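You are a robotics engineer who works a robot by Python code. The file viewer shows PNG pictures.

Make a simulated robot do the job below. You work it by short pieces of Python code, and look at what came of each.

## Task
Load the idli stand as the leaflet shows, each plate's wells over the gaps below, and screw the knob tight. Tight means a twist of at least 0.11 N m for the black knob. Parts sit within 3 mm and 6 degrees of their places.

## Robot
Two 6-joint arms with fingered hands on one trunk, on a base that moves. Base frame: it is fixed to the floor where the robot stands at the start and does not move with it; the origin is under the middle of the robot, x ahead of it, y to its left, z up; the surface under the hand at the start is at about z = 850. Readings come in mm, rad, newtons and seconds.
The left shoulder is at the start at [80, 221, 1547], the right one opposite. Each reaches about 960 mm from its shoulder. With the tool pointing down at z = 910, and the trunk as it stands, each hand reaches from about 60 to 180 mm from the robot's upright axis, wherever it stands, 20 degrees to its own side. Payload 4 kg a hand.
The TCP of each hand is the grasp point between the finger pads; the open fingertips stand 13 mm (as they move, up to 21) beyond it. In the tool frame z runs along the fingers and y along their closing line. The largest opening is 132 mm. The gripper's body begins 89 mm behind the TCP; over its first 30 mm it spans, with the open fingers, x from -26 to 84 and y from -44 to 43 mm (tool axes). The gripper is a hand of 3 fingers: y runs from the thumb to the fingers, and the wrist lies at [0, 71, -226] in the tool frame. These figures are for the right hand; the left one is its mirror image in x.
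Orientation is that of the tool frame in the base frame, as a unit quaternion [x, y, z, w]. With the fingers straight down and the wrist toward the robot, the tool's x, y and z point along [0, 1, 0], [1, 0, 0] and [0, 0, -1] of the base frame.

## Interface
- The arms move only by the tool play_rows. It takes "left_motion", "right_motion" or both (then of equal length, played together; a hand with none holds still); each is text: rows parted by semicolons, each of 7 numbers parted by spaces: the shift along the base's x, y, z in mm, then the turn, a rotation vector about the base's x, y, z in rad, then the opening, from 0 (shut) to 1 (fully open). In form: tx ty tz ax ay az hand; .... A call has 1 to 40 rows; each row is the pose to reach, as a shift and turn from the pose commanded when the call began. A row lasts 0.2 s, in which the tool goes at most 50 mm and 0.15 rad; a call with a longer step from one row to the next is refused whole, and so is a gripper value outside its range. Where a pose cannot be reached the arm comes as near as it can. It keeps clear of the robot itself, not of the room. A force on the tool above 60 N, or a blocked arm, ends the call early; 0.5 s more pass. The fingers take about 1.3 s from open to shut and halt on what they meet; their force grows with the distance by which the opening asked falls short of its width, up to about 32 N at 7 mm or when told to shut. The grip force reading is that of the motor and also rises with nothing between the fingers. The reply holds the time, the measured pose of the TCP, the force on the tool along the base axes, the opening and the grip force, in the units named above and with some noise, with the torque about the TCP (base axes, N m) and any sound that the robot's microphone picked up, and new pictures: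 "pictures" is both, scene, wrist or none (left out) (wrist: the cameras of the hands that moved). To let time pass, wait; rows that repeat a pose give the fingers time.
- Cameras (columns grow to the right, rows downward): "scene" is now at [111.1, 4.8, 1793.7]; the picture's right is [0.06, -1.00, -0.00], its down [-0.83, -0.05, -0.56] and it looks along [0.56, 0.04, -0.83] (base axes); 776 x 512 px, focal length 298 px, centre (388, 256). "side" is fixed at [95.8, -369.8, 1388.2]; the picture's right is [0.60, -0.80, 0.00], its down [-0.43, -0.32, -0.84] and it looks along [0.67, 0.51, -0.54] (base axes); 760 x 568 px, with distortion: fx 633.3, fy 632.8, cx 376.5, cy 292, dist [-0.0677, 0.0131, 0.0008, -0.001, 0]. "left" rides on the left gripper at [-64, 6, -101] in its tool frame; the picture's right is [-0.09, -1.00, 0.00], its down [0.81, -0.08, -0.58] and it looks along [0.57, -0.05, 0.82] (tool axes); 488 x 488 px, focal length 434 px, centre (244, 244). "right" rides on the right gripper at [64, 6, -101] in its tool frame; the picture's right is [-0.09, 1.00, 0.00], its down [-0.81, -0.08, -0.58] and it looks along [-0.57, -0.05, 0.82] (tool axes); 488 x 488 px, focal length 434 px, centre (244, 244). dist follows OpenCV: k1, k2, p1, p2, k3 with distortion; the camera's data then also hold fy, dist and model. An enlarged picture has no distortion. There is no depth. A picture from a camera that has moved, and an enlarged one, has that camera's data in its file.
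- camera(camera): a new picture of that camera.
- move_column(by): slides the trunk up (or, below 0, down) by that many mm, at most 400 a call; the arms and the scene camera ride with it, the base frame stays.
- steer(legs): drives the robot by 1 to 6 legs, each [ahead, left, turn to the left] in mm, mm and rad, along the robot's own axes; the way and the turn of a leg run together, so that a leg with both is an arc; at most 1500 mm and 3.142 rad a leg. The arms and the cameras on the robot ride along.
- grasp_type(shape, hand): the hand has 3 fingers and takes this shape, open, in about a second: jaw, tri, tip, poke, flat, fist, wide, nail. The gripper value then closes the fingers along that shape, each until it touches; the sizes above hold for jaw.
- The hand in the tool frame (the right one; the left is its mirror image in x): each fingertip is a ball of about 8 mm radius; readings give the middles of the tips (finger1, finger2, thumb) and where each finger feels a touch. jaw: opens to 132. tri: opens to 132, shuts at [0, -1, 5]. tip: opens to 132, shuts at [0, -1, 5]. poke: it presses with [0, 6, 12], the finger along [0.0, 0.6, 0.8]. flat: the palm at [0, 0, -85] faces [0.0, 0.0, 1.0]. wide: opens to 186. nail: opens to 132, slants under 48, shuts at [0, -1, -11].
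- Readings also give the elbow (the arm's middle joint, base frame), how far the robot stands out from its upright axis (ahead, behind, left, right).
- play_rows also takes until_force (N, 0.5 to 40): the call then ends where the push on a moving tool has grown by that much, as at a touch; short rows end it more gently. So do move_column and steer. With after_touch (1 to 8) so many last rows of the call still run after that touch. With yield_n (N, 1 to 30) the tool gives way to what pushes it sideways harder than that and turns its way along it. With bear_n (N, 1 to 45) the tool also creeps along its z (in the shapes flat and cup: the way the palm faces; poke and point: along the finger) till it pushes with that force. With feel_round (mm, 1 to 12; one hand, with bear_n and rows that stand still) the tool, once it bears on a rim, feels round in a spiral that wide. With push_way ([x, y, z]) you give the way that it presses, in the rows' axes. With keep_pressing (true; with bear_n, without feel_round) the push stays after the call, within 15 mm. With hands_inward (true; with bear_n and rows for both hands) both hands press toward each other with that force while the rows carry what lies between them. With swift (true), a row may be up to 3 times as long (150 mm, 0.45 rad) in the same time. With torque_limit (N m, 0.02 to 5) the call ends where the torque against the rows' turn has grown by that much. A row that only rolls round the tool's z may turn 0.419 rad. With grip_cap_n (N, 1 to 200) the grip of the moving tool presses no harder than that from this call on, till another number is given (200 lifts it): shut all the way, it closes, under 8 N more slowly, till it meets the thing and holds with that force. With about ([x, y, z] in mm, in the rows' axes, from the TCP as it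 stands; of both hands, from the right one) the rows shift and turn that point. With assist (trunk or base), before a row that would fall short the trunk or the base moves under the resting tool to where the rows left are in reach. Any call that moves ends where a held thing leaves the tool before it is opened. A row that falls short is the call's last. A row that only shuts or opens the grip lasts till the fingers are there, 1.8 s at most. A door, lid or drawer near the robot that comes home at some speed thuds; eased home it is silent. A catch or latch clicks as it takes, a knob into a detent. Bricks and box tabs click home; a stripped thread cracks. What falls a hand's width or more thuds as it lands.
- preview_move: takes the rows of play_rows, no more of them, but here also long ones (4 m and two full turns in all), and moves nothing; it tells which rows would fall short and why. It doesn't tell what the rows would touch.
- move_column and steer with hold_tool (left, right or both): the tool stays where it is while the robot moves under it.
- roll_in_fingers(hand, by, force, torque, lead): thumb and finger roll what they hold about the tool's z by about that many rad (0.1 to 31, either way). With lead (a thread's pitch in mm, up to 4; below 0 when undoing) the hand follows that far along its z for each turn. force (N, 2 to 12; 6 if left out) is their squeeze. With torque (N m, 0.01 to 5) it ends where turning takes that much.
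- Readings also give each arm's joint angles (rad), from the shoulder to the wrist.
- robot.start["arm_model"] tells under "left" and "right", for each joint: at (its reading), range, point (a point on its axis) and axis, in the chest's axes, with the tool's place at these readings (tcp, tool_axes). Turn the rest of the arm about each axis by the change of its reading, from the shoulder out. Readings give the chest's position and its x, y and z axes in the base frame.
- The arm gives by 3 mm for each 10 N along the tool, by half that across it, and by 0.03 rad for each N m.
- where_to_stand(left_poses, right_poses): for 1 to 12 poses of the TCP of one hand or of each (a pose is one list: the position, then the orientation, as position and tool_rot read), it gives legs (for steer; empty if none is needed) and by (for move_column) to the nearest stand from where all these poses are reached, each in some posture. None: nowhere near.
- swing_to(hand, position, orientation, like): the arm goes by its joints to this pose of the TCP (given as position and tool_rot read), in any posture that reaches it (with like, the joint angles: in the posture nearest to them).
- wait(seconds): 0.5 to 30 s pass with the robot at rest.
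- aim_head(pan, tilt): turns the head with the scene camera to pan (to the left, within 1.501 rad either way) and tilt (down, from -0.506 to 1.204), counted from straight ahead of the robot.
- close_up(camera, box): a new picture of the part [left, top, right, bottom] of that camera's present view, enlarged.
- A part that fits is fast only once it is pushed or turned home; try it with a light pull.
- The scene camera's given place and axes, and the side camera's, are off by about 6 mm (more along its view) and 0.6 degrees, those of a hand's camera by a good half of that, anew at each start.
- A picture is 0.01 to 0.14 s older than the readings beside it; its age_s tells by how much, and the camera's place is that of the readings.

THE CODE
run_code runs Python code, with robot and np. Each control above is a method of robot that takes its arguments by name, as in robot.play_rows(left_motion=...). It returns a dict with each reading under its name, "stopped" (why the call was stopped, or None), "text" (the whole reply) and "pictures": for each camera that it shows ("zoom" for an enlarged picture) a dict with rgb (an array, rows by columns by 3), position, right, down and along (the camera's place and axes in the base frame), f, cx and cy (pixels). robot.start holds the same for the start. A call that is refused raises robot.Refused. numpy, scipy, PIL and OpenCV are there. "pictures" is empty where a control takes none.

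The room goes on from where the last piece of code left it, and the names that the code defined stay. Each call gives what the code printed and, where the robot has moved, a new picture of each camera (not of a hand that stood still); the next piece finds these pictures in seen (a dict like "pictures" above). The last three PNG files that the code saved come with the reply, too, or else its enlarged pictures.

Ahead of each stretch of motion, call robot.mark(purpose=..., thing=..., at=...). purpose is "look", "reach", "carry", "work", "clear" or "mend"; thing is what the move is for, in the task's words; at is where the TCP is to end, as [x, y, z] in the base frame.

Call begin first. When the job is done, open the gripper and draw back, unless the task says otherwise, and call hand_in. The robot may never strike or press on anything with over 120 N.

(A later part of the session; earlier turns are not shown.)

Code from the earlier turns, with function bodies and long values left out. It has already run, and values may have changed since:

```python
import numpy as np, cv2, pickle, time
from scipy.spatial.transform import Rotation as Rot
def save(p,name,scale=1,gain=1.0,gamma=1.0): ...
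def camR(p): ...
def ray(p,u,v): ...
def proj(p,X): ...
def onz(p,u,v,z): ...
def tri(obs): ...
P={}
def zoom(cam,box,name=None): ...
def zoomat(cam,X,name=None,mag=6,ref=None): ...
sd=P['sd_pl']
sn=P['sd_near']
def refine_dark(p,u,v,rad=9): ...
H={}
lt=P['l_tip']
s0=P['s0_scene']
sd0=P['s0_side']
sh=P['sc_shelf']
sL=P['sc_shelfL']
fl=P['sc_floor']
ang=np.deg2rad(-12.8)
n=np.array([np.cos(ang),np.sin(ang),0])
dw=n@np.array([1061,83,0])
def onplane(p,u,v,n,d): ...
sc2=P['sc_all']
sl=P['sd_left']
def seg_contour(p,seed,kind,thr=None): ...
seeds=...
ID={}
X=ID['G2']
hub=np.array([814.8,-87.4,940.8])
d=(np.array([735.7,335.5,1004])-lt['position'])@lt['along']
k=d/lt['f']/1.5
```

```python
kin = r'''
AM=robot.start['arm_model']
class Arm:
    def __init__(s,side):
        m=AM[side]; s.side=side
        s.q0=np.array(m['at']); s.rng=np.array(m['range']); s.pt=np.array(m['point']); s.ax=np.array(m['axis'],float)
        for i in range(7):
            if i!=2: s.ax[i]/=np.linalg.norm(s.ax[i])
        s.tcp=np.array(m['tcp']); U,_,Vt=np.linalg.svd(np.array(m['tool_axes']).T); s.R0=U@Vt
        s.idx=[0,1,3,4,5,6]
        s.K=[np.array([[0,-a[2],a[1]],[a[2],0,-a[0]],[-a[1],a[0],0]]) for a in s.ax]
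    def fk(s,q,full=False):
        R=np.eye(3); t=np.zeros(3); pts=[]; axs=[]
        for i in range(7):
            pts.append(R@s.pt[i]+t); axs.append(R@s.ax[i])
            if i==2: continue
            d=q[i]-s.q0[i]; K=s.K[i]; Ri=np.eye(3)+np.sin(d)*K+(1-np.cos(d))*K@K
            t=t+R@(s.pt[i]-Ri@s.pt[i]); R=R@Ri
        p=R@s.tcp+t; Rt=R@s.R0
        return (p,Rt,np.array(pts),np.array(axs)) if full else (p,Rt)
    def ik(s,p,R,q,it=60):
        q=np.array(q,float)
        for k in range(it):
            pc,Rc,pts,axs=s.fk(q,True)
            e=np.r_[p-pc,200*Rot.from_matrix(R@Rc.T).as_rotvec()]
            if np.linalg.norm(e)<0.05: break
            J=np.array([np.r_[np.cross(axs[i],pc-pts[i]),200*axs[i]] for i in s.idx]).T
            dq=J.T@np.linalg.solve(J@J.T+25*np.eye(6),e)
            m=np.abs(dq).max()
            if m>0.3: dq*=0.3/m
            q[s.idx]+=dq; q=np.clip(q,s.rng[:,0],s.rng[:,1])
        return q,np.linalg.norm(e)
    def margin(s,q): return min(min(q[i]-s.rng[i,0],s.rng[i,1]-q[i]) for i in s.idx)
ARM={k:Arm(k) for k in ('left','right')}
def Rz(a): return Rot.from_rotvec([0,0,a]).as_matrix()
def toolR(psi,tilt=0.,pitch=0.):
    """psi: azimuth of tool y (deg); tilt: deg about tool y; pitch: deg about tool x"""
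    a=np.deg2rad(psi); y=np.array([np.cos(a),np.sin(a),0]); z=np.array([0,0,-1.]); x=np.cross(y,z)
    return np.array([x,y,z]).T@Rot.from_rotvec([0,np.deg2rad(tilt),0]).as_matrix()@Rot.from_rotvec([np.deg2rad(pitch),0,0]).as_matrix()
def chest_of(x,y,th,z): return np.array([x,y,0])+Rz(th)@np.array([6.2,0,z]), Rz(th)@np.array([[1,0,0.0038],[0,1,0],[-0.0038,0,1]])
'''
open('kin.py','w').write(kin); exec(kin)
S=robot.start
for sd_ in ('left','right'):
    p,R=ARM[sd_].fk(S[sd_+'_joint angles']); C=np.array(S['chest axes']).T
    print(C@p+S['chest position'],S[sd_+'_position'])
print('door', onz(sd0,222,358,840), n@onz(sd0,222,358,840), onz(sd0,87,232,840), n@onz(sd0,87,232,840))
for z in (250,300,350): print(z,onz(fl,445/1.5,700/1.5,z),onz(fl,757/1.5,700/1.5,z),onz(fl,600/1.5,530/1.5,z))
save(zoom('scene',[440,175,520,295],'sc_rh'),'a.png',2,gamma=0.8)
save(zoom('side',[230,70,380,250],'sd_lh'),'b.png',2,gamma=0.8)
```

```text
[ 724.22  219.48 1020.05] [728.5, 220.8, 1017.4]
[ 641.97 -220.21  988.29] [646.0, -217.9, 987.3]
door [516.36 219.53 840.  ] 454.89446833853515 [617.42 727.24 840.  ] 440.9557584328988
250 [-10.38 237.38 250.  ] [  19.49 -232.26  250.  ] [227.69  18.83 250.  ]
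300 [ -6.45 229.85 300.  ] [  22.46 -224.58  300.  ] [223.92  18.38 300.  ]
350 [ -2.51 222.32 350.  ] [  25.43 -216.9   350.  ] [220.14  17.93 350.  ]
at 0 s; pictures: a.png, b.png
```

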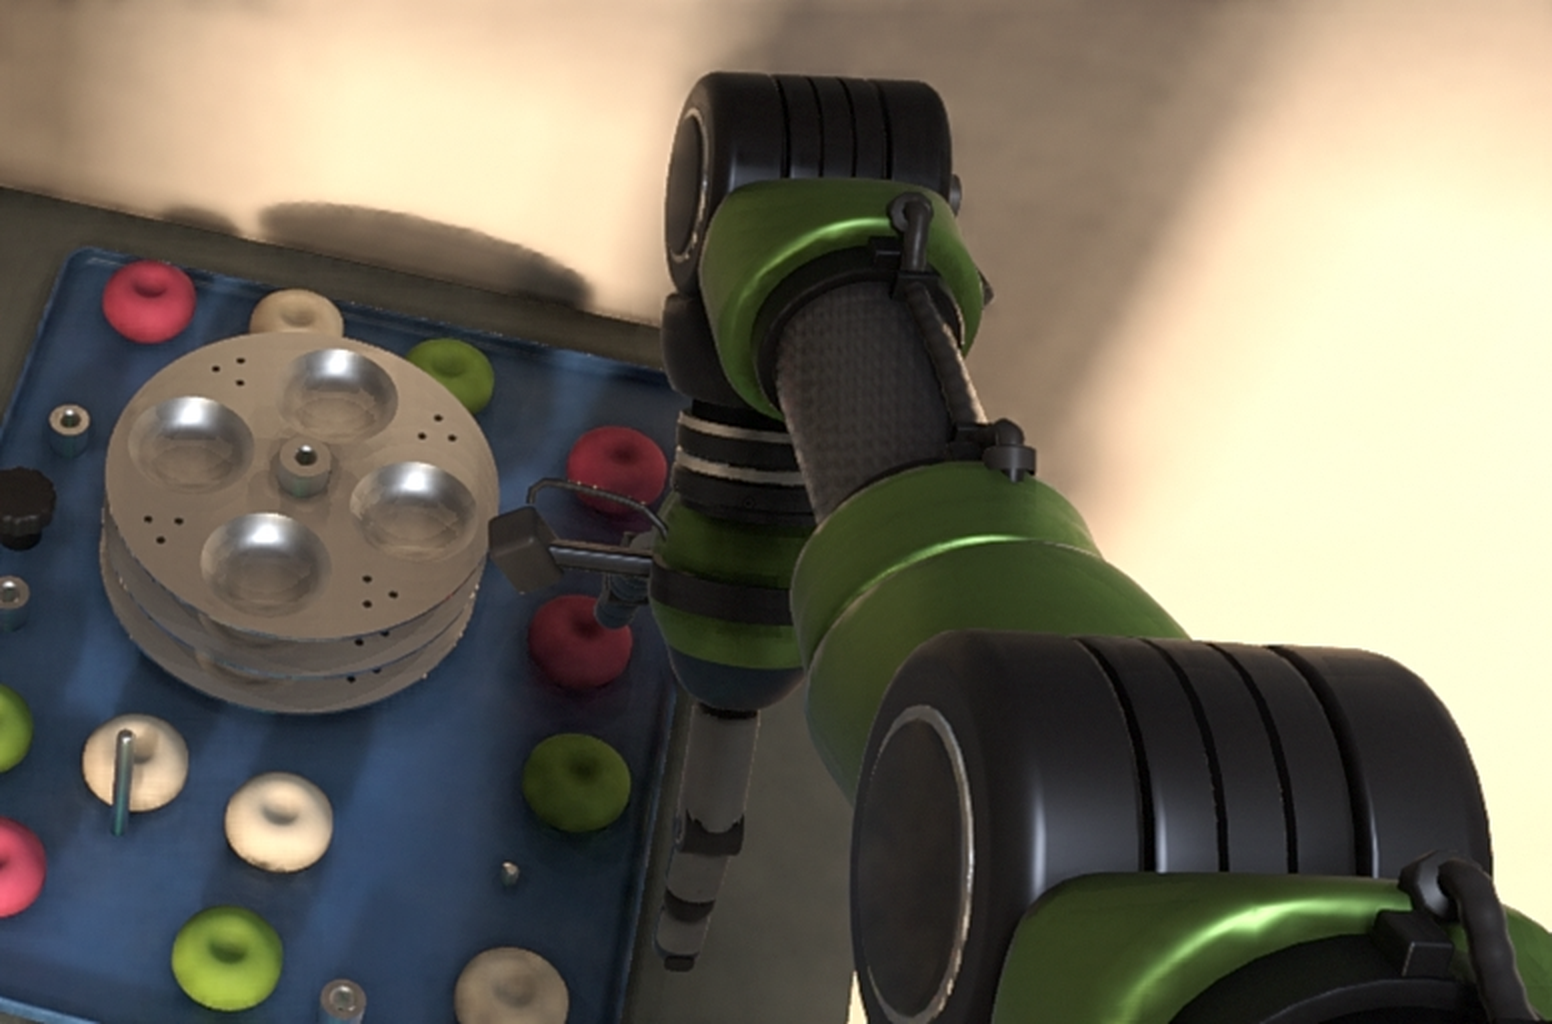

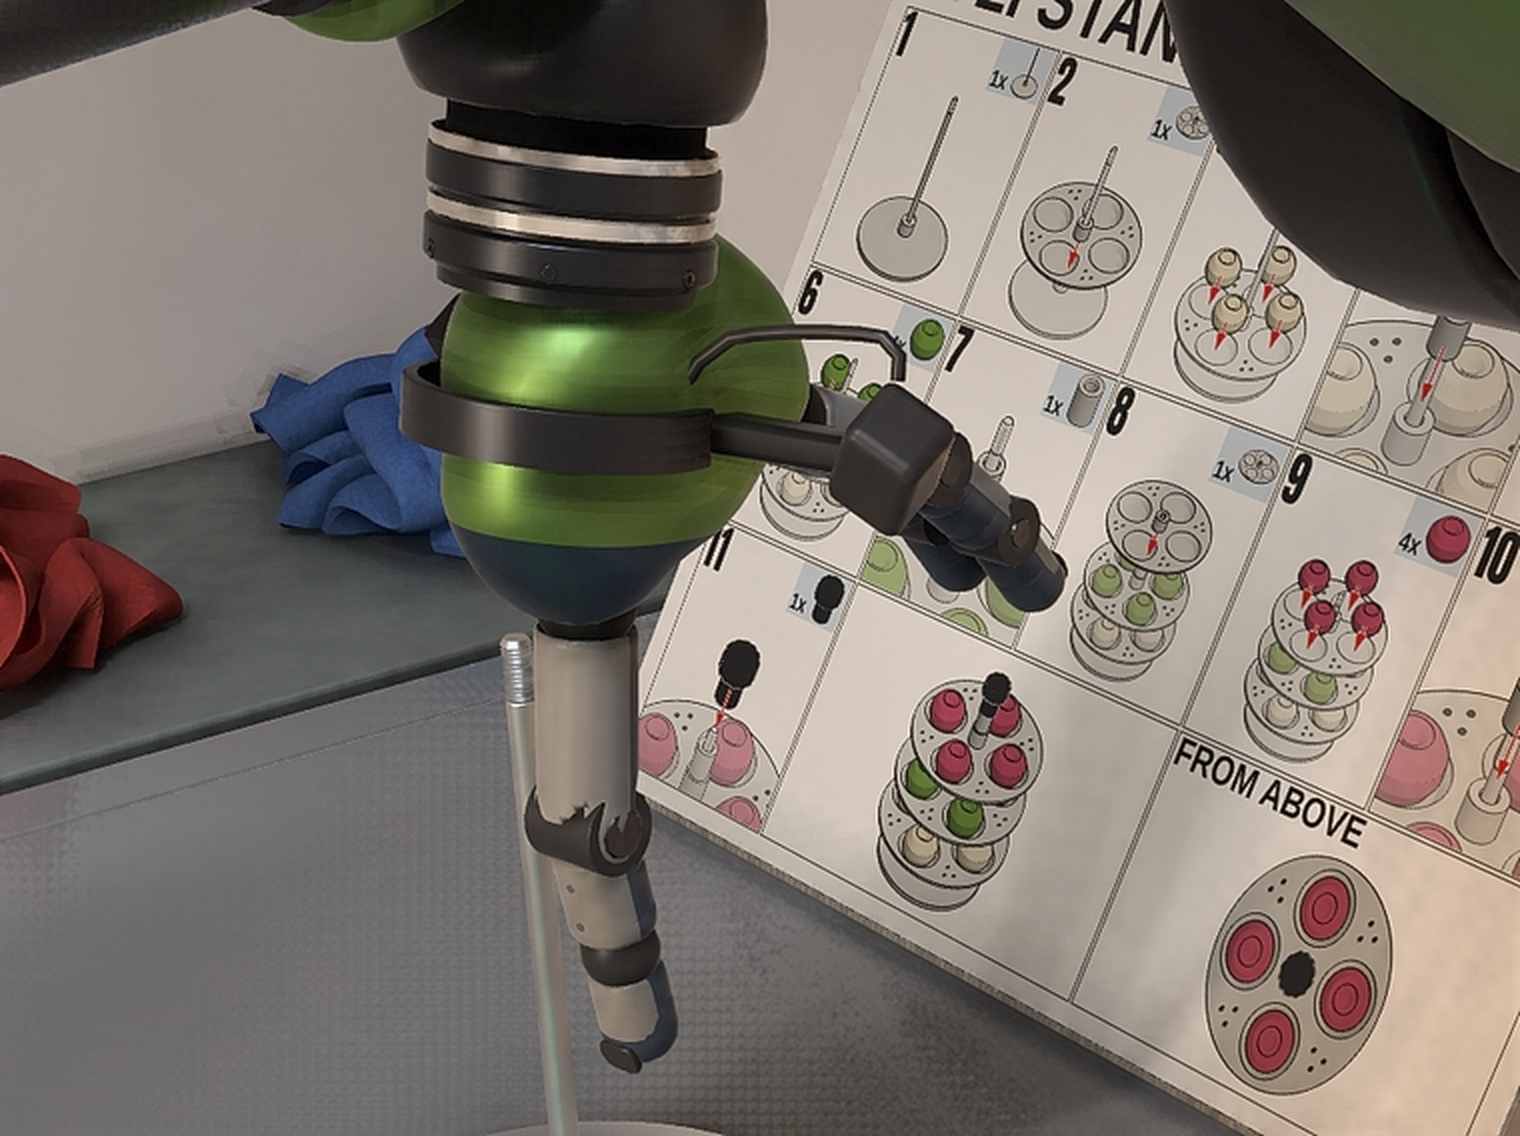

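```python
ROD=np.array([735.5,335,1021.5])
def ikw(side,base,p,R,seed=None):
    c,C=chest_of(*base); a=ARM[side]; pl=C.T@(p-c); Rl=C.T@R
    if seed is not None: return a.ik(pl,Rl,seed)
    # analytic seed
    w=pl+Rl@np.array([0,71,-226]); shp=a.pt[1]; d=w-shp
    az=np.arctan2(d[1],d[0]); sg=1 if side=='left' else -1
    best=None
    psi=np.arctan2(Rl[1,1],Rl[0,1]); rel=(psi-az+np.pi)%(2*np.pi)-np.pi
    q=np.array([sg*az,0.5,0,1.0,0,-1.3,sg*rel])
    q,e=a.ik(pl,Rl,q)
    return q,e
def links(side,base,q):
    c,C=chest_of(*base); p,R,pts,ax=ARM[side].fk(q,True)
    return [C@x+c for x in (pts[1],pts[3],pts[5],p)]
a=ARM['left']
print('L1',np.linalg.norm(a.pt[3]-a.pt[1]),'L2',np.linalg.norm(a.pt[5]-a.pt[3]))
q=a.q0.copy(); q[3]=0.035; _,_,pts,_=a.fk(q,True); print('max',np.linalg.norm(pts[5]-pts[1]))
for e_ in (0.035,0.2,0.35,0.5,0.7): 
    q[3]=e_; _,_,pts,_=a.fk(q,True); print(e_,np.linalg.norm(pts[5]-pts[1]))
for base in [(200,0,np.deg2rad(-12.8),1400),(220,-60,np.deg2rad(-12.8),1400),(220,-60,np.deg2rad(-12.8),1350),(240,-80,np.deg2rad(-12.8),1450)]:
    print('base',base)
    pts={k:np.r_[v[:2],877] for k,v in ID.items()}
    pts.update({'st_lo':np.r_[ROD[:2],890],'st_hi':np.r_[ROD[:2],1060]})
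    for k,p in pts.items():
        s=''
        for psi in range(-195,181,15):
            q,e=ikw('left',base,p,toolR(psi)); m=a.margin(q)
            s+='#' if e<1 and m>0.12 else ('+' if e<1 else '.')
        print('  %5s'%k,s)
```

```text
L1 376.8585012972375 L2 344.1006393484325
max 718.1588930332933
0.035 718.1588930332933
0.2 720.9472185211491
0.35 719.2350424055762
0.5 713.487505991205
0.7 699.6063757628182
base (200, 0, np.float64(-0.2234021442552742), 1400)
     G1 +#####+..........+#####++#
     R1 #####+...........+#####.##
     G2 ####+...........+#####.###
     C1 #####+...........+#####.##
     C2 #####+..........+#####.+##
     C3 ####+..........+#####.+###
     G3 #####+........+#######.###
     R2 ########......########.###
     R3 ###................###++##
     R4 .####..............#####.#
     C4 +###................###.+#
     G4 ###.................###.##
  st_lo ##.+####+...........+#####
  st_hi #+.+#++................+#+
base (220, -60, np.float64(-0.2234021442552742), 1400)
     G1 .#####+...........+#####.#
     R1 .#####............+#####.#
     G2 #####............#####++##
     C1 +#####...........+#####.+#
     C2 #####+...........+####+.##
     C3 ####+...........#####++###
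     G3 #####+.........+######.###
     R2 ######+........+######.+##
     R3 ######...........#####+.##
     R4 .#######.........#######.#
     C4 .######...........#####+.#
     G4 ######...........######.##
  st_lo ##+.#####+...........+####
  st_hi +#+.+#+................++#
base (220, -60, np.float64(-0.2234021442552742), 1350)
     G1 .#####.............+####.#
     R1 .####+.............####+.#
     G2 ####+............+####++##
     C1 +####+............+####.+#
     C2 ####+............+####+.##
     C3 ###+............+####+.###
     G3 ####+...........+#####.###
     R2 #####+..........+#####.+##
     R3 #######........#######+.##
     R4 .########.......########.#
     C4 .#######........#######+.#
     G4 #######.........#######.##
  st_lo ##+.####+............+####
  st_hi .+..++...................+
base (240, -80, np.float64(-0.2234021442552742), 1450)
     G1 .######+..........######.#
     R1 .######...........######.#
     G2 #####+..........+#####++##
     C1 +#####+..........+#####++#
     C2 ######..........+######.##
     C3 ####+..........+#####++###
     G3 #####+.........+######.###
     R2 ######+.......+#######.+##
     R3 ######..........######+.##
     R4 .#######..........######.#
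     C4 .######...........######.#
     G4 ######...........######.##
  st_lo ###.######+.........+#####
  st_hi ##+.+##+...............+##
at 0 s; pictures: none, as the robot has not moved
```

```python
def cup_clear(side,base,q):
    c,C=chest_of(*base); p,R,pts,ax=ARM[side].fk(q,True); W=[C@x+c for x in pts]
    m=1e9
    segs=[(W[1],W[2],72,60),(W[2],W[3],55,55),(W[3],W[5],55,50)]
    for A,B,r0,r1 in segs:
        for s_ in np.linspace(0,1,12):
            X=A+(B-A)*s_; r=r0+(r1-r0)*s_
            dx=max(538-n@X,0); dz=max(1500-X[2],0)
            m=min(m,np.hypot(dx,dz)-r)
    return m
a=ARM['right']
def scan(base,pts,psis=range(45,241,10)):
    print('base',np.array(base), 'psi from',psis[0],'step',psis[1]-psis[0])
    for k,(p,tl) in pts.items():
        s=''; cm=1e9
        for psi in psis:
            q,e=ikw('right',base,p,toolR(psi,tl)); m=a.margin(q)
            s+='#' if e<1 and m>0.1 and q[3]>0.4 else ('+' if e<1 else '.')
            if e<1: cm=min(cm,cup_clear('right',base,q))
        print('  %6s'%k,s,round(cm))
pts={k:(np.r_[v[:2],877],0) for k,v in ID.items() if k in('G2','C3','R3','R4','C4','G4','R1')}
pts.update({'G2h':(np.r_[ID['G2'][:2],980],0),'C3h':(np.r_[ID['C3'][:2],980],0),'pl':(np.array([815,-87,935.]),0),'st_lo':(np.r_[ROD[:2],890],0),'st_mid':(np.r_[ROD[:2],985],0),'st_hi':(np.r_[ROD[:2],1060],0),'st_hiT':(np.r_[ROD[:2],1060],-25),'st_loT':(np.r_[ROD[:2],890],-25)})
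print(toolR(90,-25))
for base in [(240,120,np.deg2rad(10),1548),(240,120,np.deg2rad(10),1500),(250,80,np.deg2rad(10),1500),(240,120,np.deg2rad(0),1480)]:
    scan(base,pts)
```

```text
[[-0.91  0.    0.42]
 [ 0.    1.   -0.  ]
 [-0.42  0.   -0.91]]
base [ 240.    120.      0.17 1548.  ] psi from 45 step 10
      R1 ...+############.### 99
      G2 .++###########.##### 99
      C3 ###########++####### 99
      R3 .+##########.####### 37
      R4 .........+####.####+ 29
      C4 .......+#####++##### 26
      G4 .....#######+.###### 44
     G2h ....+#########.##### 99
     C3h ..+########.+####### 99
      pl .++##########.+##### 85
   st_lo .........#########.+ 87
  st_mid ++++++############.+ 55
   st_hi ........+#########.+ 91
  st_hiT ......+##########+.+ 90
  st_loT .....############.## 86
base [ 240.    120.      0.17 1500.  ] psi from 45 step 10
      R1 .....+##########.### 99
      G2 ...+##########.##### 99
      C3 +##########.+####### 99
      R3 ###########+.####### 77
      R4 ......+#######.##### 55
      C4 .....########.+##### 70
      G4 ..##########+.###### 64
     G2h .....+########.##### 99
     C3h ...+#######.+####### 99
      pl ...+#########..##### 97
   st_lo ......############.+ 93
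  st_mid .......+##########.+ 97
   st_hi .........+#######+.. 98
  st_hiT .......+##########.. 98
  st_loT ...+#############.+# 96
base [ 250.     80.      0.17 1500.  ] psi from 45 step 10
      R1 .....++#########+.## 80
      G2 ....+##########.#### 80
      C3 .+##########.####### 80
      R3 ############.+###### 66
      R4 ......+#######++#### 43
      C4 ....+########+.##### 48
      G4 .############.###### 49
     G2h ......+########.#### 80
     C3h ....+#######.+###### 80
      pl ...+#########+.+#### 79
   st_lo .........#########+. 78
  st_mid ......++##########.. 77
   st_hi .........+########.. 79
  st_hiT .......+##########.. 80
  st_loT .....############++# 78
base [ 240.  120.    0. 1480.] psi from 45 step 10
      R1 .....+#########+.### 132
      G2 ....+#########.+#### 132
      C3 .+##########.####### 132
      R3 ############.+###### 98
      R4 .........#####.+#### 104
      C4 .......######+.##### 103
      G4 ....#########.###### 98
     G2h ......+#######.+#### 132
     C3h ....+######+.+###### 132
      pl ...+#########+.##### 130
   st_lo ........+#########.+ 128
  st_mid ..+..++##########+.+ 95
   st_hi ........+########+.+ 131
  st_hiT ......+##########+.. 132
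  st_loT ....+############.+# 130
at 0 s; pictures: none, as the robot has not moved
```

```python
def pose(r,side): return np.array(r[side+'_position'],float),Rot.from_quat(r[side+'_tool_rot']).as_matrix()
pr,Rr=pose(S,'right'); pl_,Rl_=pose(S,'left'); rh=P['sd_rh']
def tool_hit(p,u,v,pt,Rt,axis,val):
    o,d=ray(p,u,v); o=Rt.T@(o-pt); d=Rt.T@d; return o+d*(val-o[axis])/d[axis]
for xv in (-40,-45,-50,-55):
    print(xv,[tool_hit(rh,u/2,v/2,pr,Rr,0,xv).round(0) for u,v in [(1025,335),(1003,362),(975,495)]])
print('inner',[tool_hit(rh,u/2,v/2,pr,Rr,0,-30).round(0) for u,v in [(935,315),(885,470)]])
print('thumb base',tool_hit(rh,688/2,548/2,pr,Rr,0,0),'knuckle',tool_hit(rh,600/2,775/2,pr,Rr,0,0),'j2',tool_hit(rh,562/2,925/2,pr,Rr,0,0),'tip',tool_hit(rh,535/2,1005/2,pr,Rr,0,0))
print('cam',tool_hit(rh,455/2,265/2,pr,Rr,0,70),'bracket root',tool_hit(rh,600/2,305/2,pr,Rr,0,35))
BASE=(240,120,np.deg2rad(10),1500)
aL=ARM['left']
camL=np.array([-64,6,-101.]); RcL=np.array([[-0.09,-1,0],[0.81,-0.08,-0.58],[0.57,-0.05,0.82]]).T; U,_,Vt=np.linalg.svd(RcL); RcL=U@Vt
for az in (135,150,165):
  for roll in range(-180,180,30):
    cpos=np.r_[ROD[:2]+330*np.array([np.cos(np.deg2rad(az)),np.sin(np.deg2rad(az))]),1015]
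    al=np.r_[ROD[:2],965]-cpos; al/=np.linalg.norm(al); rt=np.cross(al,[0,0,1]); rt/=np.linalg.norm(rt); dn=np.cross(al,rt)
    Rc=np.array([rt,dn,al]).T@Rz(np.deg2rad(roll)); Rt=Rc@RcL.T; pt=cpos-Rt@camL
    best=None
    for s5 in (-1.5,-0.5,0.5,1.5):
      for s7 in (-1.5,0,1.5):
        q,e=ikw('left',BASE,pt,Rt,seed=[0.5,0.0,0,1.3,s5,-1.3,s7])
        if e<1 and q[5]<0 and (best is None or np.abs(q-aL.q0).sum()<np.abs(best-aL.q0).sum()): best=q
    if best is not None: print(az,roll,pt,best,round(aL.margin(best),2),'rot',round(Rot.from_matrix(Rz(-BASE[2])@Rt@Rl_.T).magnitude(),2),[x.round(0) for x in links('left',BASE,best)[1:3]])
```

```text
-40 [array([ -40.,   12., -130.]), array([ -40.,   -1., -130.]), array([-40.,   5., -97.])]
-45 [array([ -45.,  -13., -142.]), array([ -45.,  -25., -142.]), array([ -45.,  -20., -110.])]
-50 [array([ -50.,  -37., -154.]), array([ -50.,  -49., -153.]), array([ -50.,  -44., -124.])]
-55 [array([ -55.,  -62., -166.]), array([ -55.,  -74., -165.]), array([ -55.,  -69., -137.])]
inner [array([ -30.,  -20., -145.]), array([ -30.,  -30., -115.])]
thumb base [  0.   -43.29 -92.88] knuckle [  0.   -70.52 -52.96] j2 [  0.   -76.3  -18.39] tip [  0.   -83.73  -2.12]
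cam [  70.    -11.52 -121.75] bracket root [  35.    -18.19 -125.8 ]
135 -180 [585.4  485.58 991.48] [ 0.8  -0.37  0.    2.07  0.91 -1.1   3.  ] 0.01 rot 2.49 [array([ 225.,  268., 1137.]), array([ 417.,  554., 1143.])]
135 -150 [587.47 487.45 992.39] [ 0.89 -0.49  0.    2.    1.47 -0.99  2.18] 0.57 rot 2.81 [array([ 212.,  227., 1151.]), array([ 376.,  524., 1092.])]
135 -120 [589.08 488.6  994.57] [ 0.97 -0.47  0.    1.78  1.94 -1.28  1.45] 0.68 rot 3.13 [array([ 224.,  227., 1149.]), array([ 356.,  518., 1024.])]
135 -90 [589.81 488.72 997.42] [ 0.99 -0.34  0.    1.48  2.13 -1.71  0.93] 0.29 rot 2.79 [array([ 245.,  270., 1134.]), array([363., 540., 955.])]
135 120 [582.07 481.72 993.99] [ 0.73 -0.    0.    1.74  0.58 -1.8  -2.43] 0.21 rot 1.95 [array([ 303.,  380., 1125.]), array([ 515.,  651., 1145.])]
135 150 [583.42 483.48 992.06] [ 0.75 -0.18  0.    1.97  0.64 -1.46 -2.76] 0.24 rot 2.2 [array([ 262.,  327., 1125.]), array([ 468.,  600., 1162.])]
150 -150 [553.05 443.95 992.39] [ 0.72 -0.76  0.    2.12  1.7  -0.56  1.95] 0.39 rot 2.61 [array([ 135.,  171., 1203.]), array([ 340.,  424., 1092.])]
150 -120 [554.32 445.47 994.57] [ 0.82 -0.73  0.    1.89  2.23 -1.    1.09] 0.42 rot 2.97 [array([ 159.,  165., 1196.]), array([ 322.,  414., 1024.])]
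150 -90 [554.99 445.77 997.42] [ 0.94 -0.59  0.    1.61  2.26 -1.56  0.68] 0.45 rot 2.94 [array([ 203.,  193., 1167.]), array([323., 436., 955.])]
150 -60 [ 554.89  444.76 1000.18] [ 0.97 -0.39  0.    1.33  2.14 -2.01  0.26] 0.0 rot 2.57 [array([ 236.,  254., 1139.]), array([342., 484., 906.])]
150 90 [549.23 435.99 996.75] [ 0.83 -0.13  0.    1.73  0.67 -1.97 -2.  ] 0.04 rot 1.58 [array([ 275.,  343., 1123.]), array([ 460.,  631., 1095.])]
150 120 [549.33 437.01 993.99] [ 0.79 -0.27  0.    1.99  0.57 -1.68 -2.27] 0.33 rot 1.72 [array([ 246.,  300., 1128.]), array([ 441.,  583., 1145.])]
150 150 [550.18 439.06 992.06] [ 0.75 -0.46  0.    2.18  0.56 -1.26 -2.59] 0.38 rot 1.96 [array([ 202.,  247., 1147.]), array([ 408.,  522., 1162.])]
165 -180 [530.22 390.35 991.48] [ 0.02 -0.87  0.    2.3  -0.71 -0.5  -1.34] 0.27 rot 2.04 [array([  24.,  301., 1229.]), array([ 350.,  365., 1143.])]
165 -150 [531.07 393.01 992.39] [-0.76 -0.86  0.    2.14 -1.56 -1.17 -0.7 ] 0.3 rot 2.41 [array([  66.,  494., 1226.]), array([ 330.,  319., 1092.])]
165 -120 [531.9  394.81 994.57] [-1.11 -0.77  0.    1.9  -1.87 -1.56 -0.86] 0.38 rot 2.8 [array([ 142.,  540., 1205.]), array([ 315.,  304., 1024.])]
165 -90 [532.47 395.27 997.42] [-0.89 -0.7   0.    1.64 -2.39 -1.49 -0.92] 0.45 rot 3.09 [array([ 119.,  491., 1189.]), array([310., 326., 955.])]
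165 -60 [ 532.63  394.27 1000.18] [ 0.45 -0.59  0.    1.41  2.52 -1.65 -0.25] 0.34 rot 2.69 [array([ 136.,  247., 1168.]), array([316., 377., 906.])]
165 90 [529.44 384.34 996.75] [ 0.88 -0.41  0.    1.95  0.71 -1.8  -1.87] 0.21 rot 1.39 [array([ 225.,  253., 1141.]), array([ 392.,  550., 1095.])]
165 120 [529.27 385.35 993.99] [ 0.77 -0.55  0.    2.18  0.54 -1.45 -2.08] 0.38 rot 1.49 [array([ 186.,  219., 1160.]), array([ 386.,  499., 1145.])]
165 150 [529.56 387.55 992.06] [ 0.55 -0.73  0.    2.31  0.33 -0.93 -2.18] 0.25 rot 1.72 [array([ 114.,  205., 1196.]), array([ 371.,  431., 1162.])]
at 0 s; pictures: none, as the robot has not moved
```

```python
mot = r'''
LOG=[]; LAST={'r':robot.start}
def note(r):
    if 'right_position' in r: LAST['r']=r; LOG.append({k:v for k,v in r.items() if k!='pictures'})
    return r
def cur(side): return pose(LAST['r'],side)
def cur_chest():
    r=LAST['r']; U,_,Vt=np.linalg.svd(np.array(r['chest axes']).T); return np.array(r['chest position'],float),U@Vt
def dense(wps,blend):
    """wps: list of (p,R,open). corner-rounded dense path, as arrays"""
    R0=wps[0][1]
    V=[np.r_[w[0],Rot.from_matrix(w[1]@R0.T).as_rotvec(),w[2]] for w in wps]
    if np.isscalar(blend): blend=[blend]*(len(V)-2)
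    out=[V[0]]; u=[0.]
    def line(a,b,ua,ub):
        for s in np.linspace(0,1,60)[1:]: out.append(a+(b-a)*s); u.append(ua+(ub-ua)*s)
    prev=V[0]; up=0
    for i in range(1,len(V)-1):
        la=np.linalg.norm((V[i]-V[i-1])[:3]); lb=np.linalg.norm((V[i+1]-V[i])[:3])
        b=blend[i-1]; ba,bb=(b,b) if np.isscalar(b) else b
        fa=min(ba/max(la,1e-6),1-(up-(i-1))); fb=min(bb/max(lb,1e-6),0.5 if i<len(V)-2 else 1.0)
        A=V[i]+(V[i-1]-V[i])*fa; B=V[i]+(V[i+1]-V[i])*fb
        line(prev,A,up,i-fa)
        for s in np.linspace(0,1,60)[1:]: out.append((1-s)**2*A+2*s*(1-s)*V[i]+s*s*B); u.append(i-fa+(fa+fb)*s)
        prev=B; up=i+fb
    line(prev,V[-1],up,len(V)-1)
    return np.array(out),np.array(u),R0
def plan(wps,blend=30,v=44,w=0.13,acc=14,vseg=None,N=None):
    D,u,R0=dense(wps,blend)
    d=np.diff(D,axis=0); ds=np.maximum(np.maximum(np.linalg.norm(d[:,:3],axis=1),np.linalg.norm(d[:,3:6],axis=1)*v/w),1e-6)
    vm=np.full(len(D),float(v))
    if vseg is not None: vm=np.array([min(v,vseg[min(int(x),len(vseg)-1)]) for x in u],float)
    # slow down in bends
    T=d[:,:3]/np.maximum(np.linalg.norm(d[:,:3],axis=1),1e-9)[:,None]; ok=np.linalg.norm(d[:,:3],axis=1)>1e-4
    for i in range(1,len(d)):
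        if ok[i] and ok[i-1]:
            k=np.linalg.norm(T[i]-T[i-1])/(0.5*(ds[i]+ds[i-1]))
            if k>1e-6: vm[i]=min(vm[i],max(np.sqrt(acc*1.3/k),6))
    vm[0]=2; vm[-1]=2
    for i in range(1,len(vm)): vm[i]=min(vm[i],np.sqrt(vm[i-1]**2+2*acc*ds[i-1]))
    for i in range(len(vm)-2,-1,-1): vm[i]=min(vm[i],np.sqrt(vm[i+1]**2+2*acc*ds[i]))
    t=np.r_[0,np.cumsum(ds/(0.5*(vm[1:]+vm[:-1])))]
    n_=max(int(np.ceil(t[-1])),1) if N is None else N
    ts=np.linspace(0,t[-1],n_+1)[1:]
    X=np.array([np.interp(ts,t,D[:,j]) for j in range(7)]).T
    return [(x[:3],Rot.from_rotvec(x[3:6]).as_matrix()@R0,x[6]) for x in X]
def rows(side,traj,start=None):
    p0,R0=cur(side) if start is None else start
    return '; '.join('%.2f %.2f %.2f %.4f %.4f %.4f %.4f'%(*(p-p0),*Rot.from_matrix(R@R0.T).as_rotvec(),np.clip(o,0,1)) for p,R,o in traj)
def check(side,traj,verbose=True,q=None):
    c,C=cur_chest(); a=ARM[side]; q=np.array(LAST['r'][side+'_joint angles'] if q is None else q,float); out=[]; dm=0
    for p,R,o in traj:
        q2,e=a.ik(C.T@(p-c),C.T@R,q); dm=max(dm,np.abs(q2-q).max()); q=q2; out.append((e,a.margin(q),q.copy()))
    if verbose: print(side,len(traj),'rows; max err %.1f min margin %.2f max dq %.2f min elbow %.2f'%(max(o[0] for o in out),min(o[1] for o in out),dm,min(o[2][3] for o in out)),'end q',q)
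    return out
def brief(r,side='right'):
    p,R=pose(r,side)
    print('t',r['time_s'],'stopped',r['stopped'],'| p',p,'F',r[side+'_wrist_force'],'T',r[side+'_torque'],'open',r[side+'_opening'],'grip',r[side+'_grip_force'])
    for l in r['text'].split('\n'):
        if any(w in l.lower() for w in ('sound','touch','short','heard','mean','click','thud')): print('   ',l)
'''
open('mot.py','w').write(mot); exec(mot)
BASE=(240,120,np.deg2rad(10),1500)
def to_now(p,R):
    c,C=chest_of(*BASE); c0,C0=chest_of(-0.1,-1.2,0.001,1548.2)
    return C0@C.T@(p-c)+c0, C0@C.T@R
def observer(az,roll,dist=365,z=1015):
    cpos=np.r_[ROD[:2]+dist*np.array([np.cos(np.deg2rad(az)),np.sin(np.deg2rad(az))]),z]
    al=np.r_[ROD[:2],965]-cpos; al/=np.linalg.norm(al); rt=np.cross(al,[0,0,1]); rt/=np.linalg.norm(rt); dn=np.cross(al,rt)
    Rc=np.array([rt,dn,al]).T@Rz(np.deg2rad(roll)); Rt=Rc@RcL.T; return cpos-Rt@camL,Rt
HUB=np.array([814.8,-87.4,940.8])
PR=(HUB+[0,0,62],toolR(145,-22))
for az,roll,z in [(140,120,1015),(145,115,1015),(145,110,1025),(150,110,1015)]:
    PL=observer(az,roll,z=z); pl0=to_now(*PL)
    tl=plan([(*cur('left'),1),(*pl0,1)]); o=check('left',tl); print(PL[0],pl0[0],links('left',BASE,o[-1][2])[1:3])
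pr0=to_now(*PR); print(pr0[0])
tr=plan([(*cur('right'),1),(*pr0,0.36)]); o=check('right',tr)
for x in o: print(round(x[0],1),round(x[1],2),x[2])
print(robot.camera(camera='right').keys())
```

```text
left 18 rows; max err 0.0 min margin 0.16 max dq 0.18 min elbow 1.00 end q [ 0.86 -0.08  0.    1.82  0.59 -1.82 -2.47]
[543.28 490.1  995.67] [ 362.53  310.97 1043.87] [array([ 285.1 ,  358.81, 1123.36]), array([ 459.46,  654.76, 1143.83])]
left 17 rows; max err 0.0 min margin 0.16 max dq 0.19 min elbow 1.00 end q [ 0.9  -0.14  0.    1.87  0.59 -1.84 -2.37]
[530.39 472.51 996.09] [ 346.8   295.88 1044.29] [array([ 272.76,  336.82, 1123.62]), array([ 437.86,  638.41, 1137.53])]
left 17 rows; max err 0.0 min margin 0.10 max dq 0.18 min elbow 1.00 end q [ 0.89 -0.12  0.    1.85  0.58 -1.91 -2.3 ]
[ 529.88  472.61 1003.38] [ 346.31  296.06 1051.57] [array([ 277.32,  345.28, 1123.32]), array([ 445.14,  645.12, 1141.76])]
left 16 rows; max err 0.0 min margin 0.15 max dq 0.20 min elbow 1.01 end q [ 0.93 -0.21  0.    1.91  0.6  -1.85 -2.28]
[519.13 453.9  996.54] [ 332.5   279.49 1044.73] [array([ 261.39,  313.12, 1125.71]), array([ 416.58,  620.2 , 1130.38])]
[ 530.26 -304.73 1050.99]
right 22 rows; max err 40.7 min margin 0.00 max dq 0.15 min elbow 0.42 end q [ 0.27 -0.05  0.    1.99 -0.08 -1.16 -2.48]
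0.0 0.01 [-0.01  0.88  0.    0.42 -0.02 -2.   -0.02]
13.9 0.0 [-0.01  0.83  0.    0.54 -0.06 -2.01 -0.08]
29.9 0.0 [-0.02  0.75  0.    0.7  -0.13 -2.01 -0.18]
39.2 0.0 [-0.03  0.68  0.    0.84 -0.22 -2.01 -0.32]
40.7 0.0 [-0.04  0.62  0.    0.97 -0.31 -2.01 -0.47]
36.1 0.0 [-0.04  0.56  0.    1.08 -0.39 -2.01 -0.61]
26.7 0.0 [-0.05  0.5   0.    1.18 -0.47 -2.01 -0.74]
13.6 0.0 [-0.05  0.45  0.    1.28 -0.52 -2.01 -0.88]
0.0 0.01 [-0.05  0.39  0.    1.37 -0.57 -2.   -1.  ]
0.0 0.07 [-0.04  0.34  0.    1.45 -0.6  -1.94 -1.12]
0.0 0.14 [-0.03  0.29  0.    1.53 -0.62 -1.87 -1.24]
0.0 0.21 [-0.02  0.24  0.    1.6  -0.62 -1.79 -1.35]
0.0 0.29 [-0.01  0.2   0.    1.67 -0.61 -1.71 -1.46]
0.0 0.38 [ 0.01  0.15  0.    1.73 -0.59 -1.63 -1.57]
0.0 0.46 [ 0.04  0.11  0.    1.79 -0.55 -1.55 -1.69]
0.0 0.55 [ 0.07  0.07  0.    1.84 -0.5  -1.46 -1.81]
0.0 0.63 [ 0.11  0.04  0.    1.89 -0.44 -1.38 -1.94]
0.0 0.64 [ 0.15  0.    0.    1.92 -0.35 -1.3  -2.08]
0.0 0.61 [ 0.19 -0.02  0.    1.96 -0.26 -1.24 -2.23]
0.0 0.59 [ 0.23 -0.04  0.    1.97 -0.16 -1.19 -2.36]
0.0 0.57 [ 0.25 -0.04  0.    1.98 -0.11 -1.17 -2.44]
0.0 0.52 [ 0.27 -0.05  0.    1.99 -0.08 -1.16 -2.48]
dict_keys(['stopped', 'text', 'taken', 'pictures'])
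at 0 s; pictures: none, as the robot has not moved
```

```python
mot2 = r'''
def joint_path(side,p1,R1,o0,o1,n=14,lift=0):
    c,C=cur_chest(); a=ARM[side]; q0=np.array(LAST['r'][side+'_joint angles'],float); p0,R0=cur(side)
    pm,Rm=a.fk(q0); off=p0-(C@pm+c); dR=R0@(C@Rm).T
    q=q0.copy()
    for p,R,o in plan([(p0,R0,0),(p1,R1,0)]): q,e=a.ik(C.T@(p-off-c),C.T@dR.T@R,q)
    out=[]
    for s in np.linspace(0,1,n+1):
        p,R=a.fk(q0+(q-q0)*s); out.append((C@p+c+off+np.array([0,0,lift*np.sin(np.pi*s)]),dR@C@R,o0+(o1-o0)*s))
    return out
'''
open('mot2.py','w').write(mot2); exec(mot2)
PL=observer(145,115); pl0=to_now(*PL)
wr=joint_path('right',*pr0,1,0.36,n=6)
for w_ in wr: print(w_[0])
tr=plan(wr,blend=200); tl=plan([(*cur('left'),1),(*pl0,1)],N=len(tr))
check('right',tr); check('left',tl)
print(robot.preview_move(left_motion=rows('left',tl),right_motion=rows('right',tr))['text'])
```

```text
[ 646.  -217.9  987.3]
[ 671.28 -211.02  968.84]
[ 673.73 -210.4   970.3 ]
[ 653.83 -218.18  981.81]
[ 618.   -236.1   997.47]
[ 574.76 -265.21 1018.13]
[ 530.26 -304.73 1050.99]
right 26 rows; max err 0.0 min margin 0.03 max dq 0.12 min elbow 0.38 end q [ 0.27 -0.05  0.    1.99 -0.08 -1.16 -2.48]
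left 26 rows; max err 0.0 min margin 0.16 max dq 0.12 min elbow 0.99 end q [ 0.9  -0.14  0.    1.87  0.59 -1.84 -2.37]
every row is in reach
left fingertips at the last pose, as now bent (base frame): [[313.0, 262.0, 1103.0], [335.0, 263.0, 1111.0], [368.0, 322.0, 978.0]]
right fingertips at the last pose, as now bent (base frame): [[468.0, -260.0, 1042.0], [484.0, -244.0, 1051.0], [582.0, -357.0, 1047.0]]
at 0 s; pictures: scene, side
```

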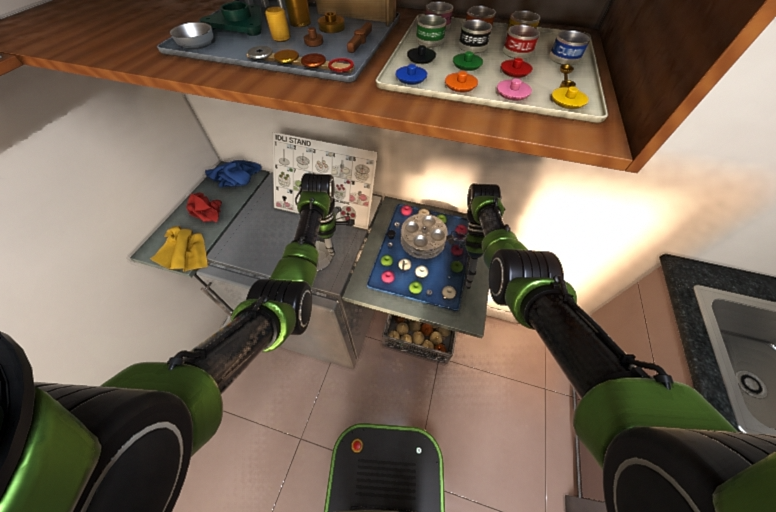

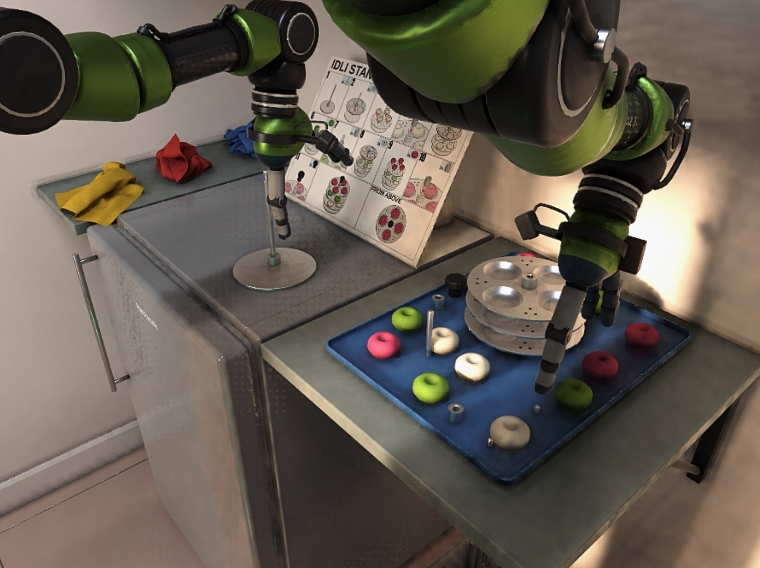

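```python
robot.mark(purpose='reach',thing='first idli plate (by its hub)',at=[815,-87,1003])
r=note(robot.grasp_type(shape='tip',hand='right')); print(r['text'])
```

```text
time_s: 0.9
left_position: [728.5, 220.7, 1017.2]
left_tool_rot: [0.685, 0.686, 0.173, 0.174]
left_wrist_force: [-0.4, 0.3, -0.3]
left_torque: [0.02, 0.0, 0.03]
left_opening: 131.8
left_grip_force: 0.2
left_shape: jaw
left_fingertips: [[-11.9, 74.0, 4.7], [12.3, 73.9, 5.6], [0.2, -74.5, 4.9]]
left_joint angles: [0.0, 0.641, 0.0, 0.988, 0.0, -1.826, 0.0]
left_elbow: [335.4, 218.8, 1267.9]
right_position: [646.2, -218.1, 987.4]
right_tool_rot: [0.708, 0.706, -0.002, -0.001]
right_wrist_force: [-0.3, -0.1, 0.1]
right_torque: [0.0, -0.01, 0.01]
right_opening: 131.8
right_grip_force: 0.0
right_shape: tip
right_fingertips: [[12.0, 73.7, 4.7], [-12.1, 74.0, 5.0], [0.3, -75.3, 3.7]]
right_joint angles: [-0.003, 0.867, 0.0, 0.456, 0.003, -2.021, 0.003]
right_elbow: [390.6, -219.7, 1332.4]
trunk travel left (down, up): [-800.0, 40.0]
robot x, y, heading: [-0.1, -1.2, 0.001]
stands out: [807.0, 290.0, 293.0, 293.0]
chest position: [6.1, -1.3, 1548.2]
chest axes: [[1.0, 0.0, -0.0038], [0.0, 1.0, 0.0], [0.0038, 0.0, 1.0]]
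head pan, tilt: [0.063, 0.976]
at 1 s; pictures: scene, side
```

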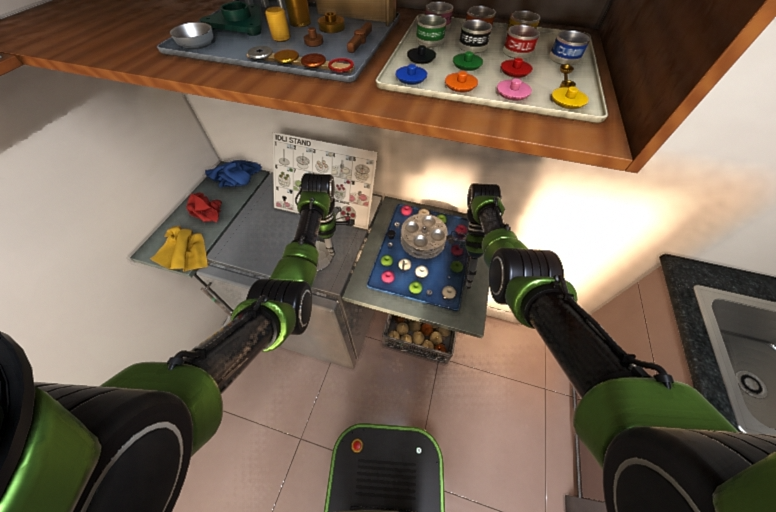

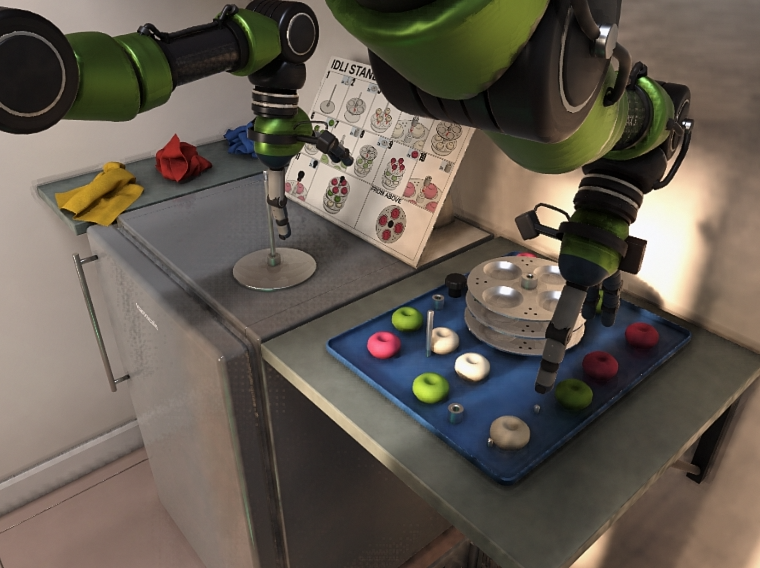

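```python
wr=joint_path('right',*pr0,1,0.36,n=6)
tr=plan(wr,blend=200,N=22); tl=plan([(*cur('left'),1),(*pl0,1)],N=22)
r=note(robot.play_rows(left_motion=rows('left',tl),right_motion=rows('right',tr),pictures='both')); print(r['text'])
for k,p in r['pictures'].items(): P['s1_'+k]=p
R1_=r
print(pose(r,'right')[0]-pr0[0], Rot.from_matrix(pose(r,'right')[1]@pr0[1].T).as_rotvec()*1000)
print(pose(r,'left')[0]-pl0[0], Rot.from_matrix(pose(r,'left')[1]@pl0[1].T).as_rotvec()*1000)
```

```text
Traceback (most recent call last):
  File "code18", line 3, in <module>
    r=note(robot.play_rows(left_motion=rows('left',tl),right_motion=rows('right',tr),pictures='both')); print(r['text'])
           ~~~~~~~~~~~~~~~^^^^^^^^^^^^^^^^^^^^^^^^^^^^^^^^^^^^^^^^^^^^^^^^^^^^^^^^^^^^^^^^^^^^^^^^^^^
Refused: row 4 steps farther than a row can; nothing moved
at 1 s; pictures: scene, side
```

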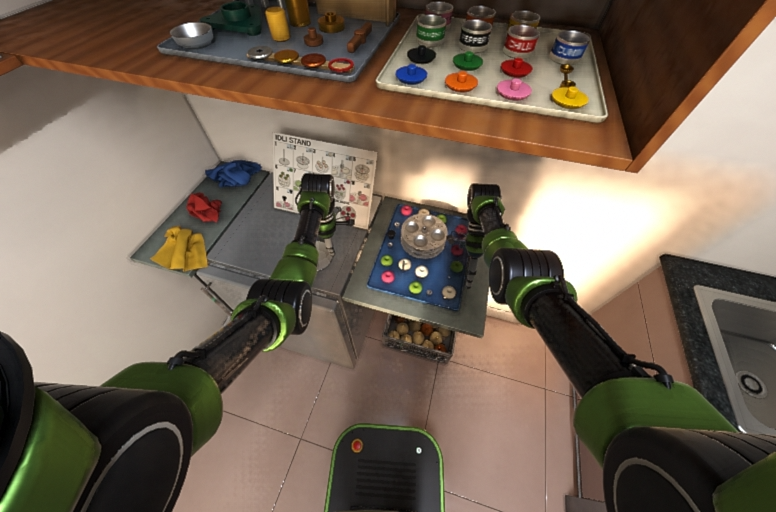

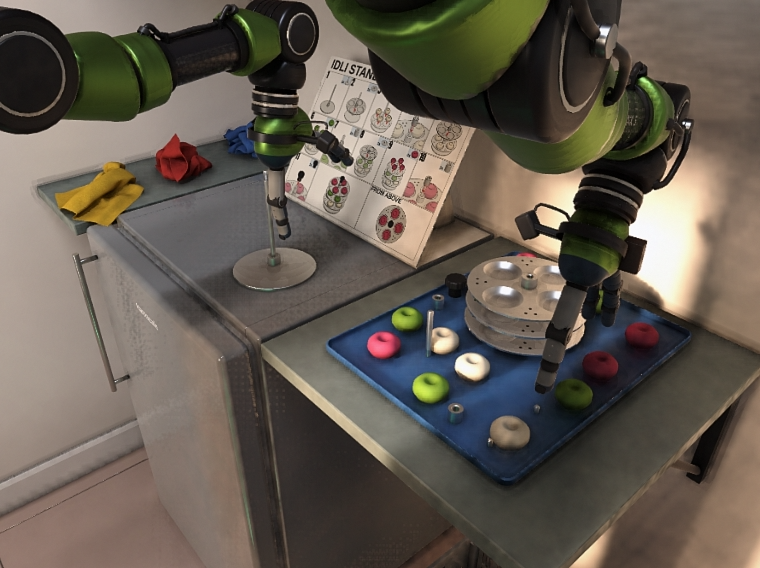

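```python
tr=plan(wr,blend=200); tl=plan([(*cur('left'),1),(*pl0,1)],N=len(tr))
r=note(robot.play_rows(left_motion=rows('left',tl),right_motion=rows('right',tr),pictures='both')); print(r['text'])
for k,p in r['pictures'].items(): P['s1_'+k]=p
R1_=r
print(pose(r,'right')[0]-pr0[0], Rot.from_matrix(pose(r,'right')[1]@pr0[1].T).as_rotvec()*1000)
print(pose(r,'left')[0]-pl0[0], Rot.from_matrix(pose(r,'left')[1]@pl0[1].T).as_rotvec()*1000)
```

```text
time_s: 7.4
left_position: [345.2, 295.8, 1044.0]
left_tool_rot: [0.818, -0.076, 0.16, 0.546]
left_wrist_force: [0.3, -0.1, -0.1]
left_torque: [-0.02, 0.01, 0.02]
left_opening: 131.8
left_grip_force: 0.1
left_shape: jaw
left_fingertips: [[-11.9, 74.0, 4.7], [12.3, 73.9, 5.6], [0.2, -74.5, 4.9]]
left_joint angles: [0.901, -0.15, 0.0, 1.874, 0.597, -1.848, -2.374]
left_elbow: [70.0, 203.6, 1173.1]
right_position: [527.6, -304.5, 1051.0]
right_tool_rot: [-0.377, 0.907, 0.075, 0.175]
right_wrist_force: [0.4, -0.7, 0.3]
right_torque: [0.01, -0.03, -0.03]
right_opening: 47.2
right_grip_force: 0.0
right_shape: tip
right_fingertips: [[12.4, 31.3, 4.8], [-11.7, 32.3, 4.9], [0.2, -32.8, 4.0]]
right_joint angles: [0.274, -0.052, 0.0, 1.998, -0.068, -1.173, -2.489]
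right_elbow: [97.3, -227.2, 1169.9]
left joints allow a turn about the tool's z of: [0.698, -0.349]
right joints allow a turn about the tool's z of: [1.222, -0.349]
trunk travel left (down, up): [-800.0, 40.0]
robot x, y, heading: [-0.1, -1.2, 0.001]
stands out: [574.0, 290.0, 542.0, 398.0]
chest position: [2.4, 0.6, 1546.9]
chest axes: [[1.0, 0.0, -0.0014], [0.0, 1.0, -0.0002], [0.0014, 0.0002, 1.0]]
head pan, tilt: [0.063, 0.976]
[-2.66  0.23  0.01] [2.14 3.65 2.26]
[-1.6  -0.08 -0.29] [-3.11  0.12 -2.44]
at 7 s; pictures: scene, right, left, side
```

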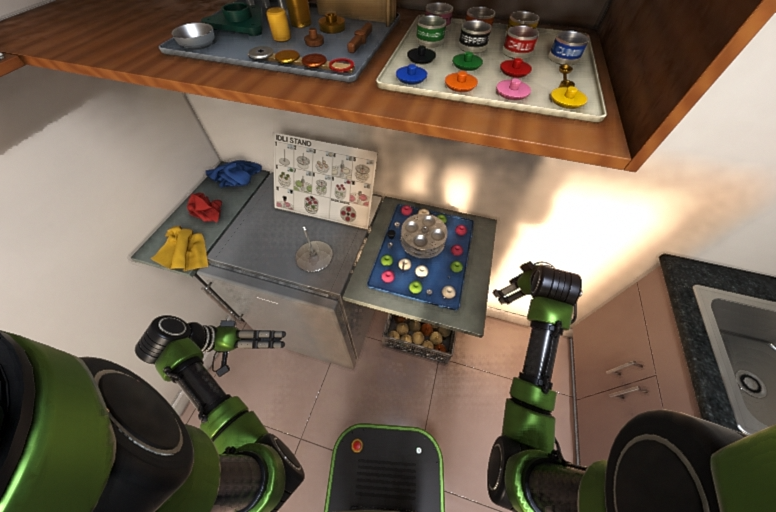

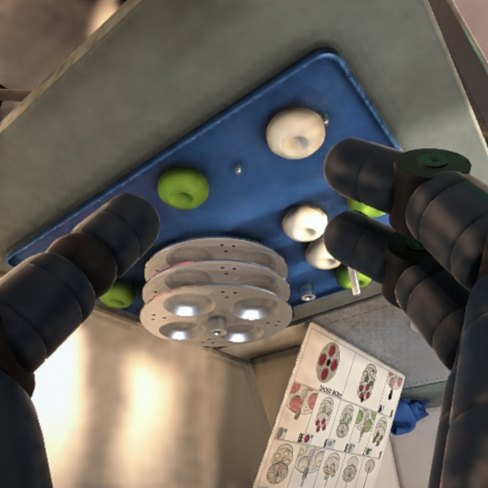

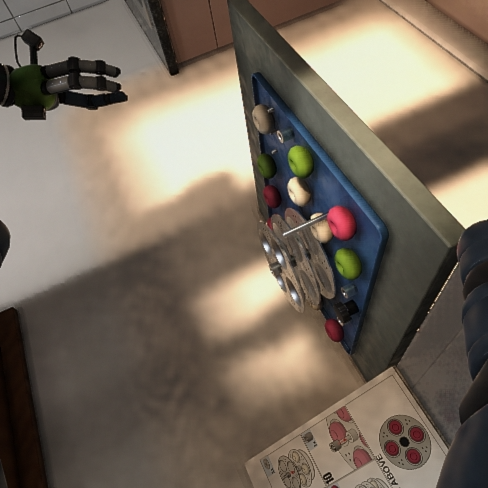

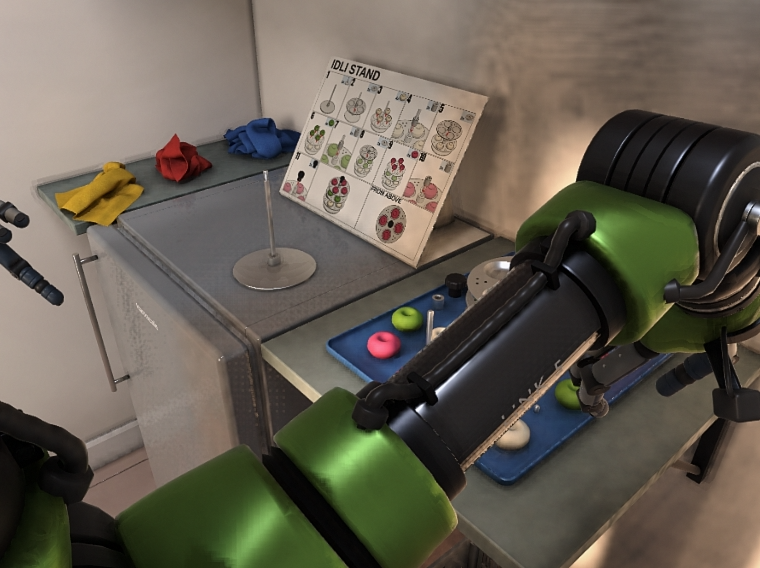

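```python
save(zoom('side',[275,50,495,275],'sd_leaf'),'a.png',2)
save(zoom('right',[135,215,335,365],'r1_pl'),'b.png',2.5)
save(zoom('left',[0,20,140,140],'l1_rh'),'c.png',2.5,gamma=0.7)
zoom('scene',[285,205,349,280],'sc1_stand'); zoom('scene',[360,200,489,310],'sc1_all'); zoom('left',[235,190,385,340],'l1_pl'); zoom('left',[235,90,365,220],'l1_near'); zoom('right',[200,80,360,240],'r1_pins'); zoom('side',[205,165,345,295],'sd1_stand')
zoom('scene',[265,125,385,235],'sc1_leaf'); zoom('right',[250,310,420,488],'r1_leaf'); zoom('left',[240,350,450,488],'l1_leaf')
print({k:v for k,v in P['r1_pl'].items() if k!='rgb'})
```

```text
{'position': array([ 455.7, -371.1, 1119.1]), 'right': array([-0.64,  0.76,  0.04]), 'down': array([0.44, 0.33, 0.84]), 'along': array([ 0.63,  0.56, -0.55]), 'f': 1059.1, 'cx': 266.0, 'cy': 131.8, 'age_s': 0.026, 'cam': 'right'}
at 7 s; pictures: a.png, b.png, c.png
```

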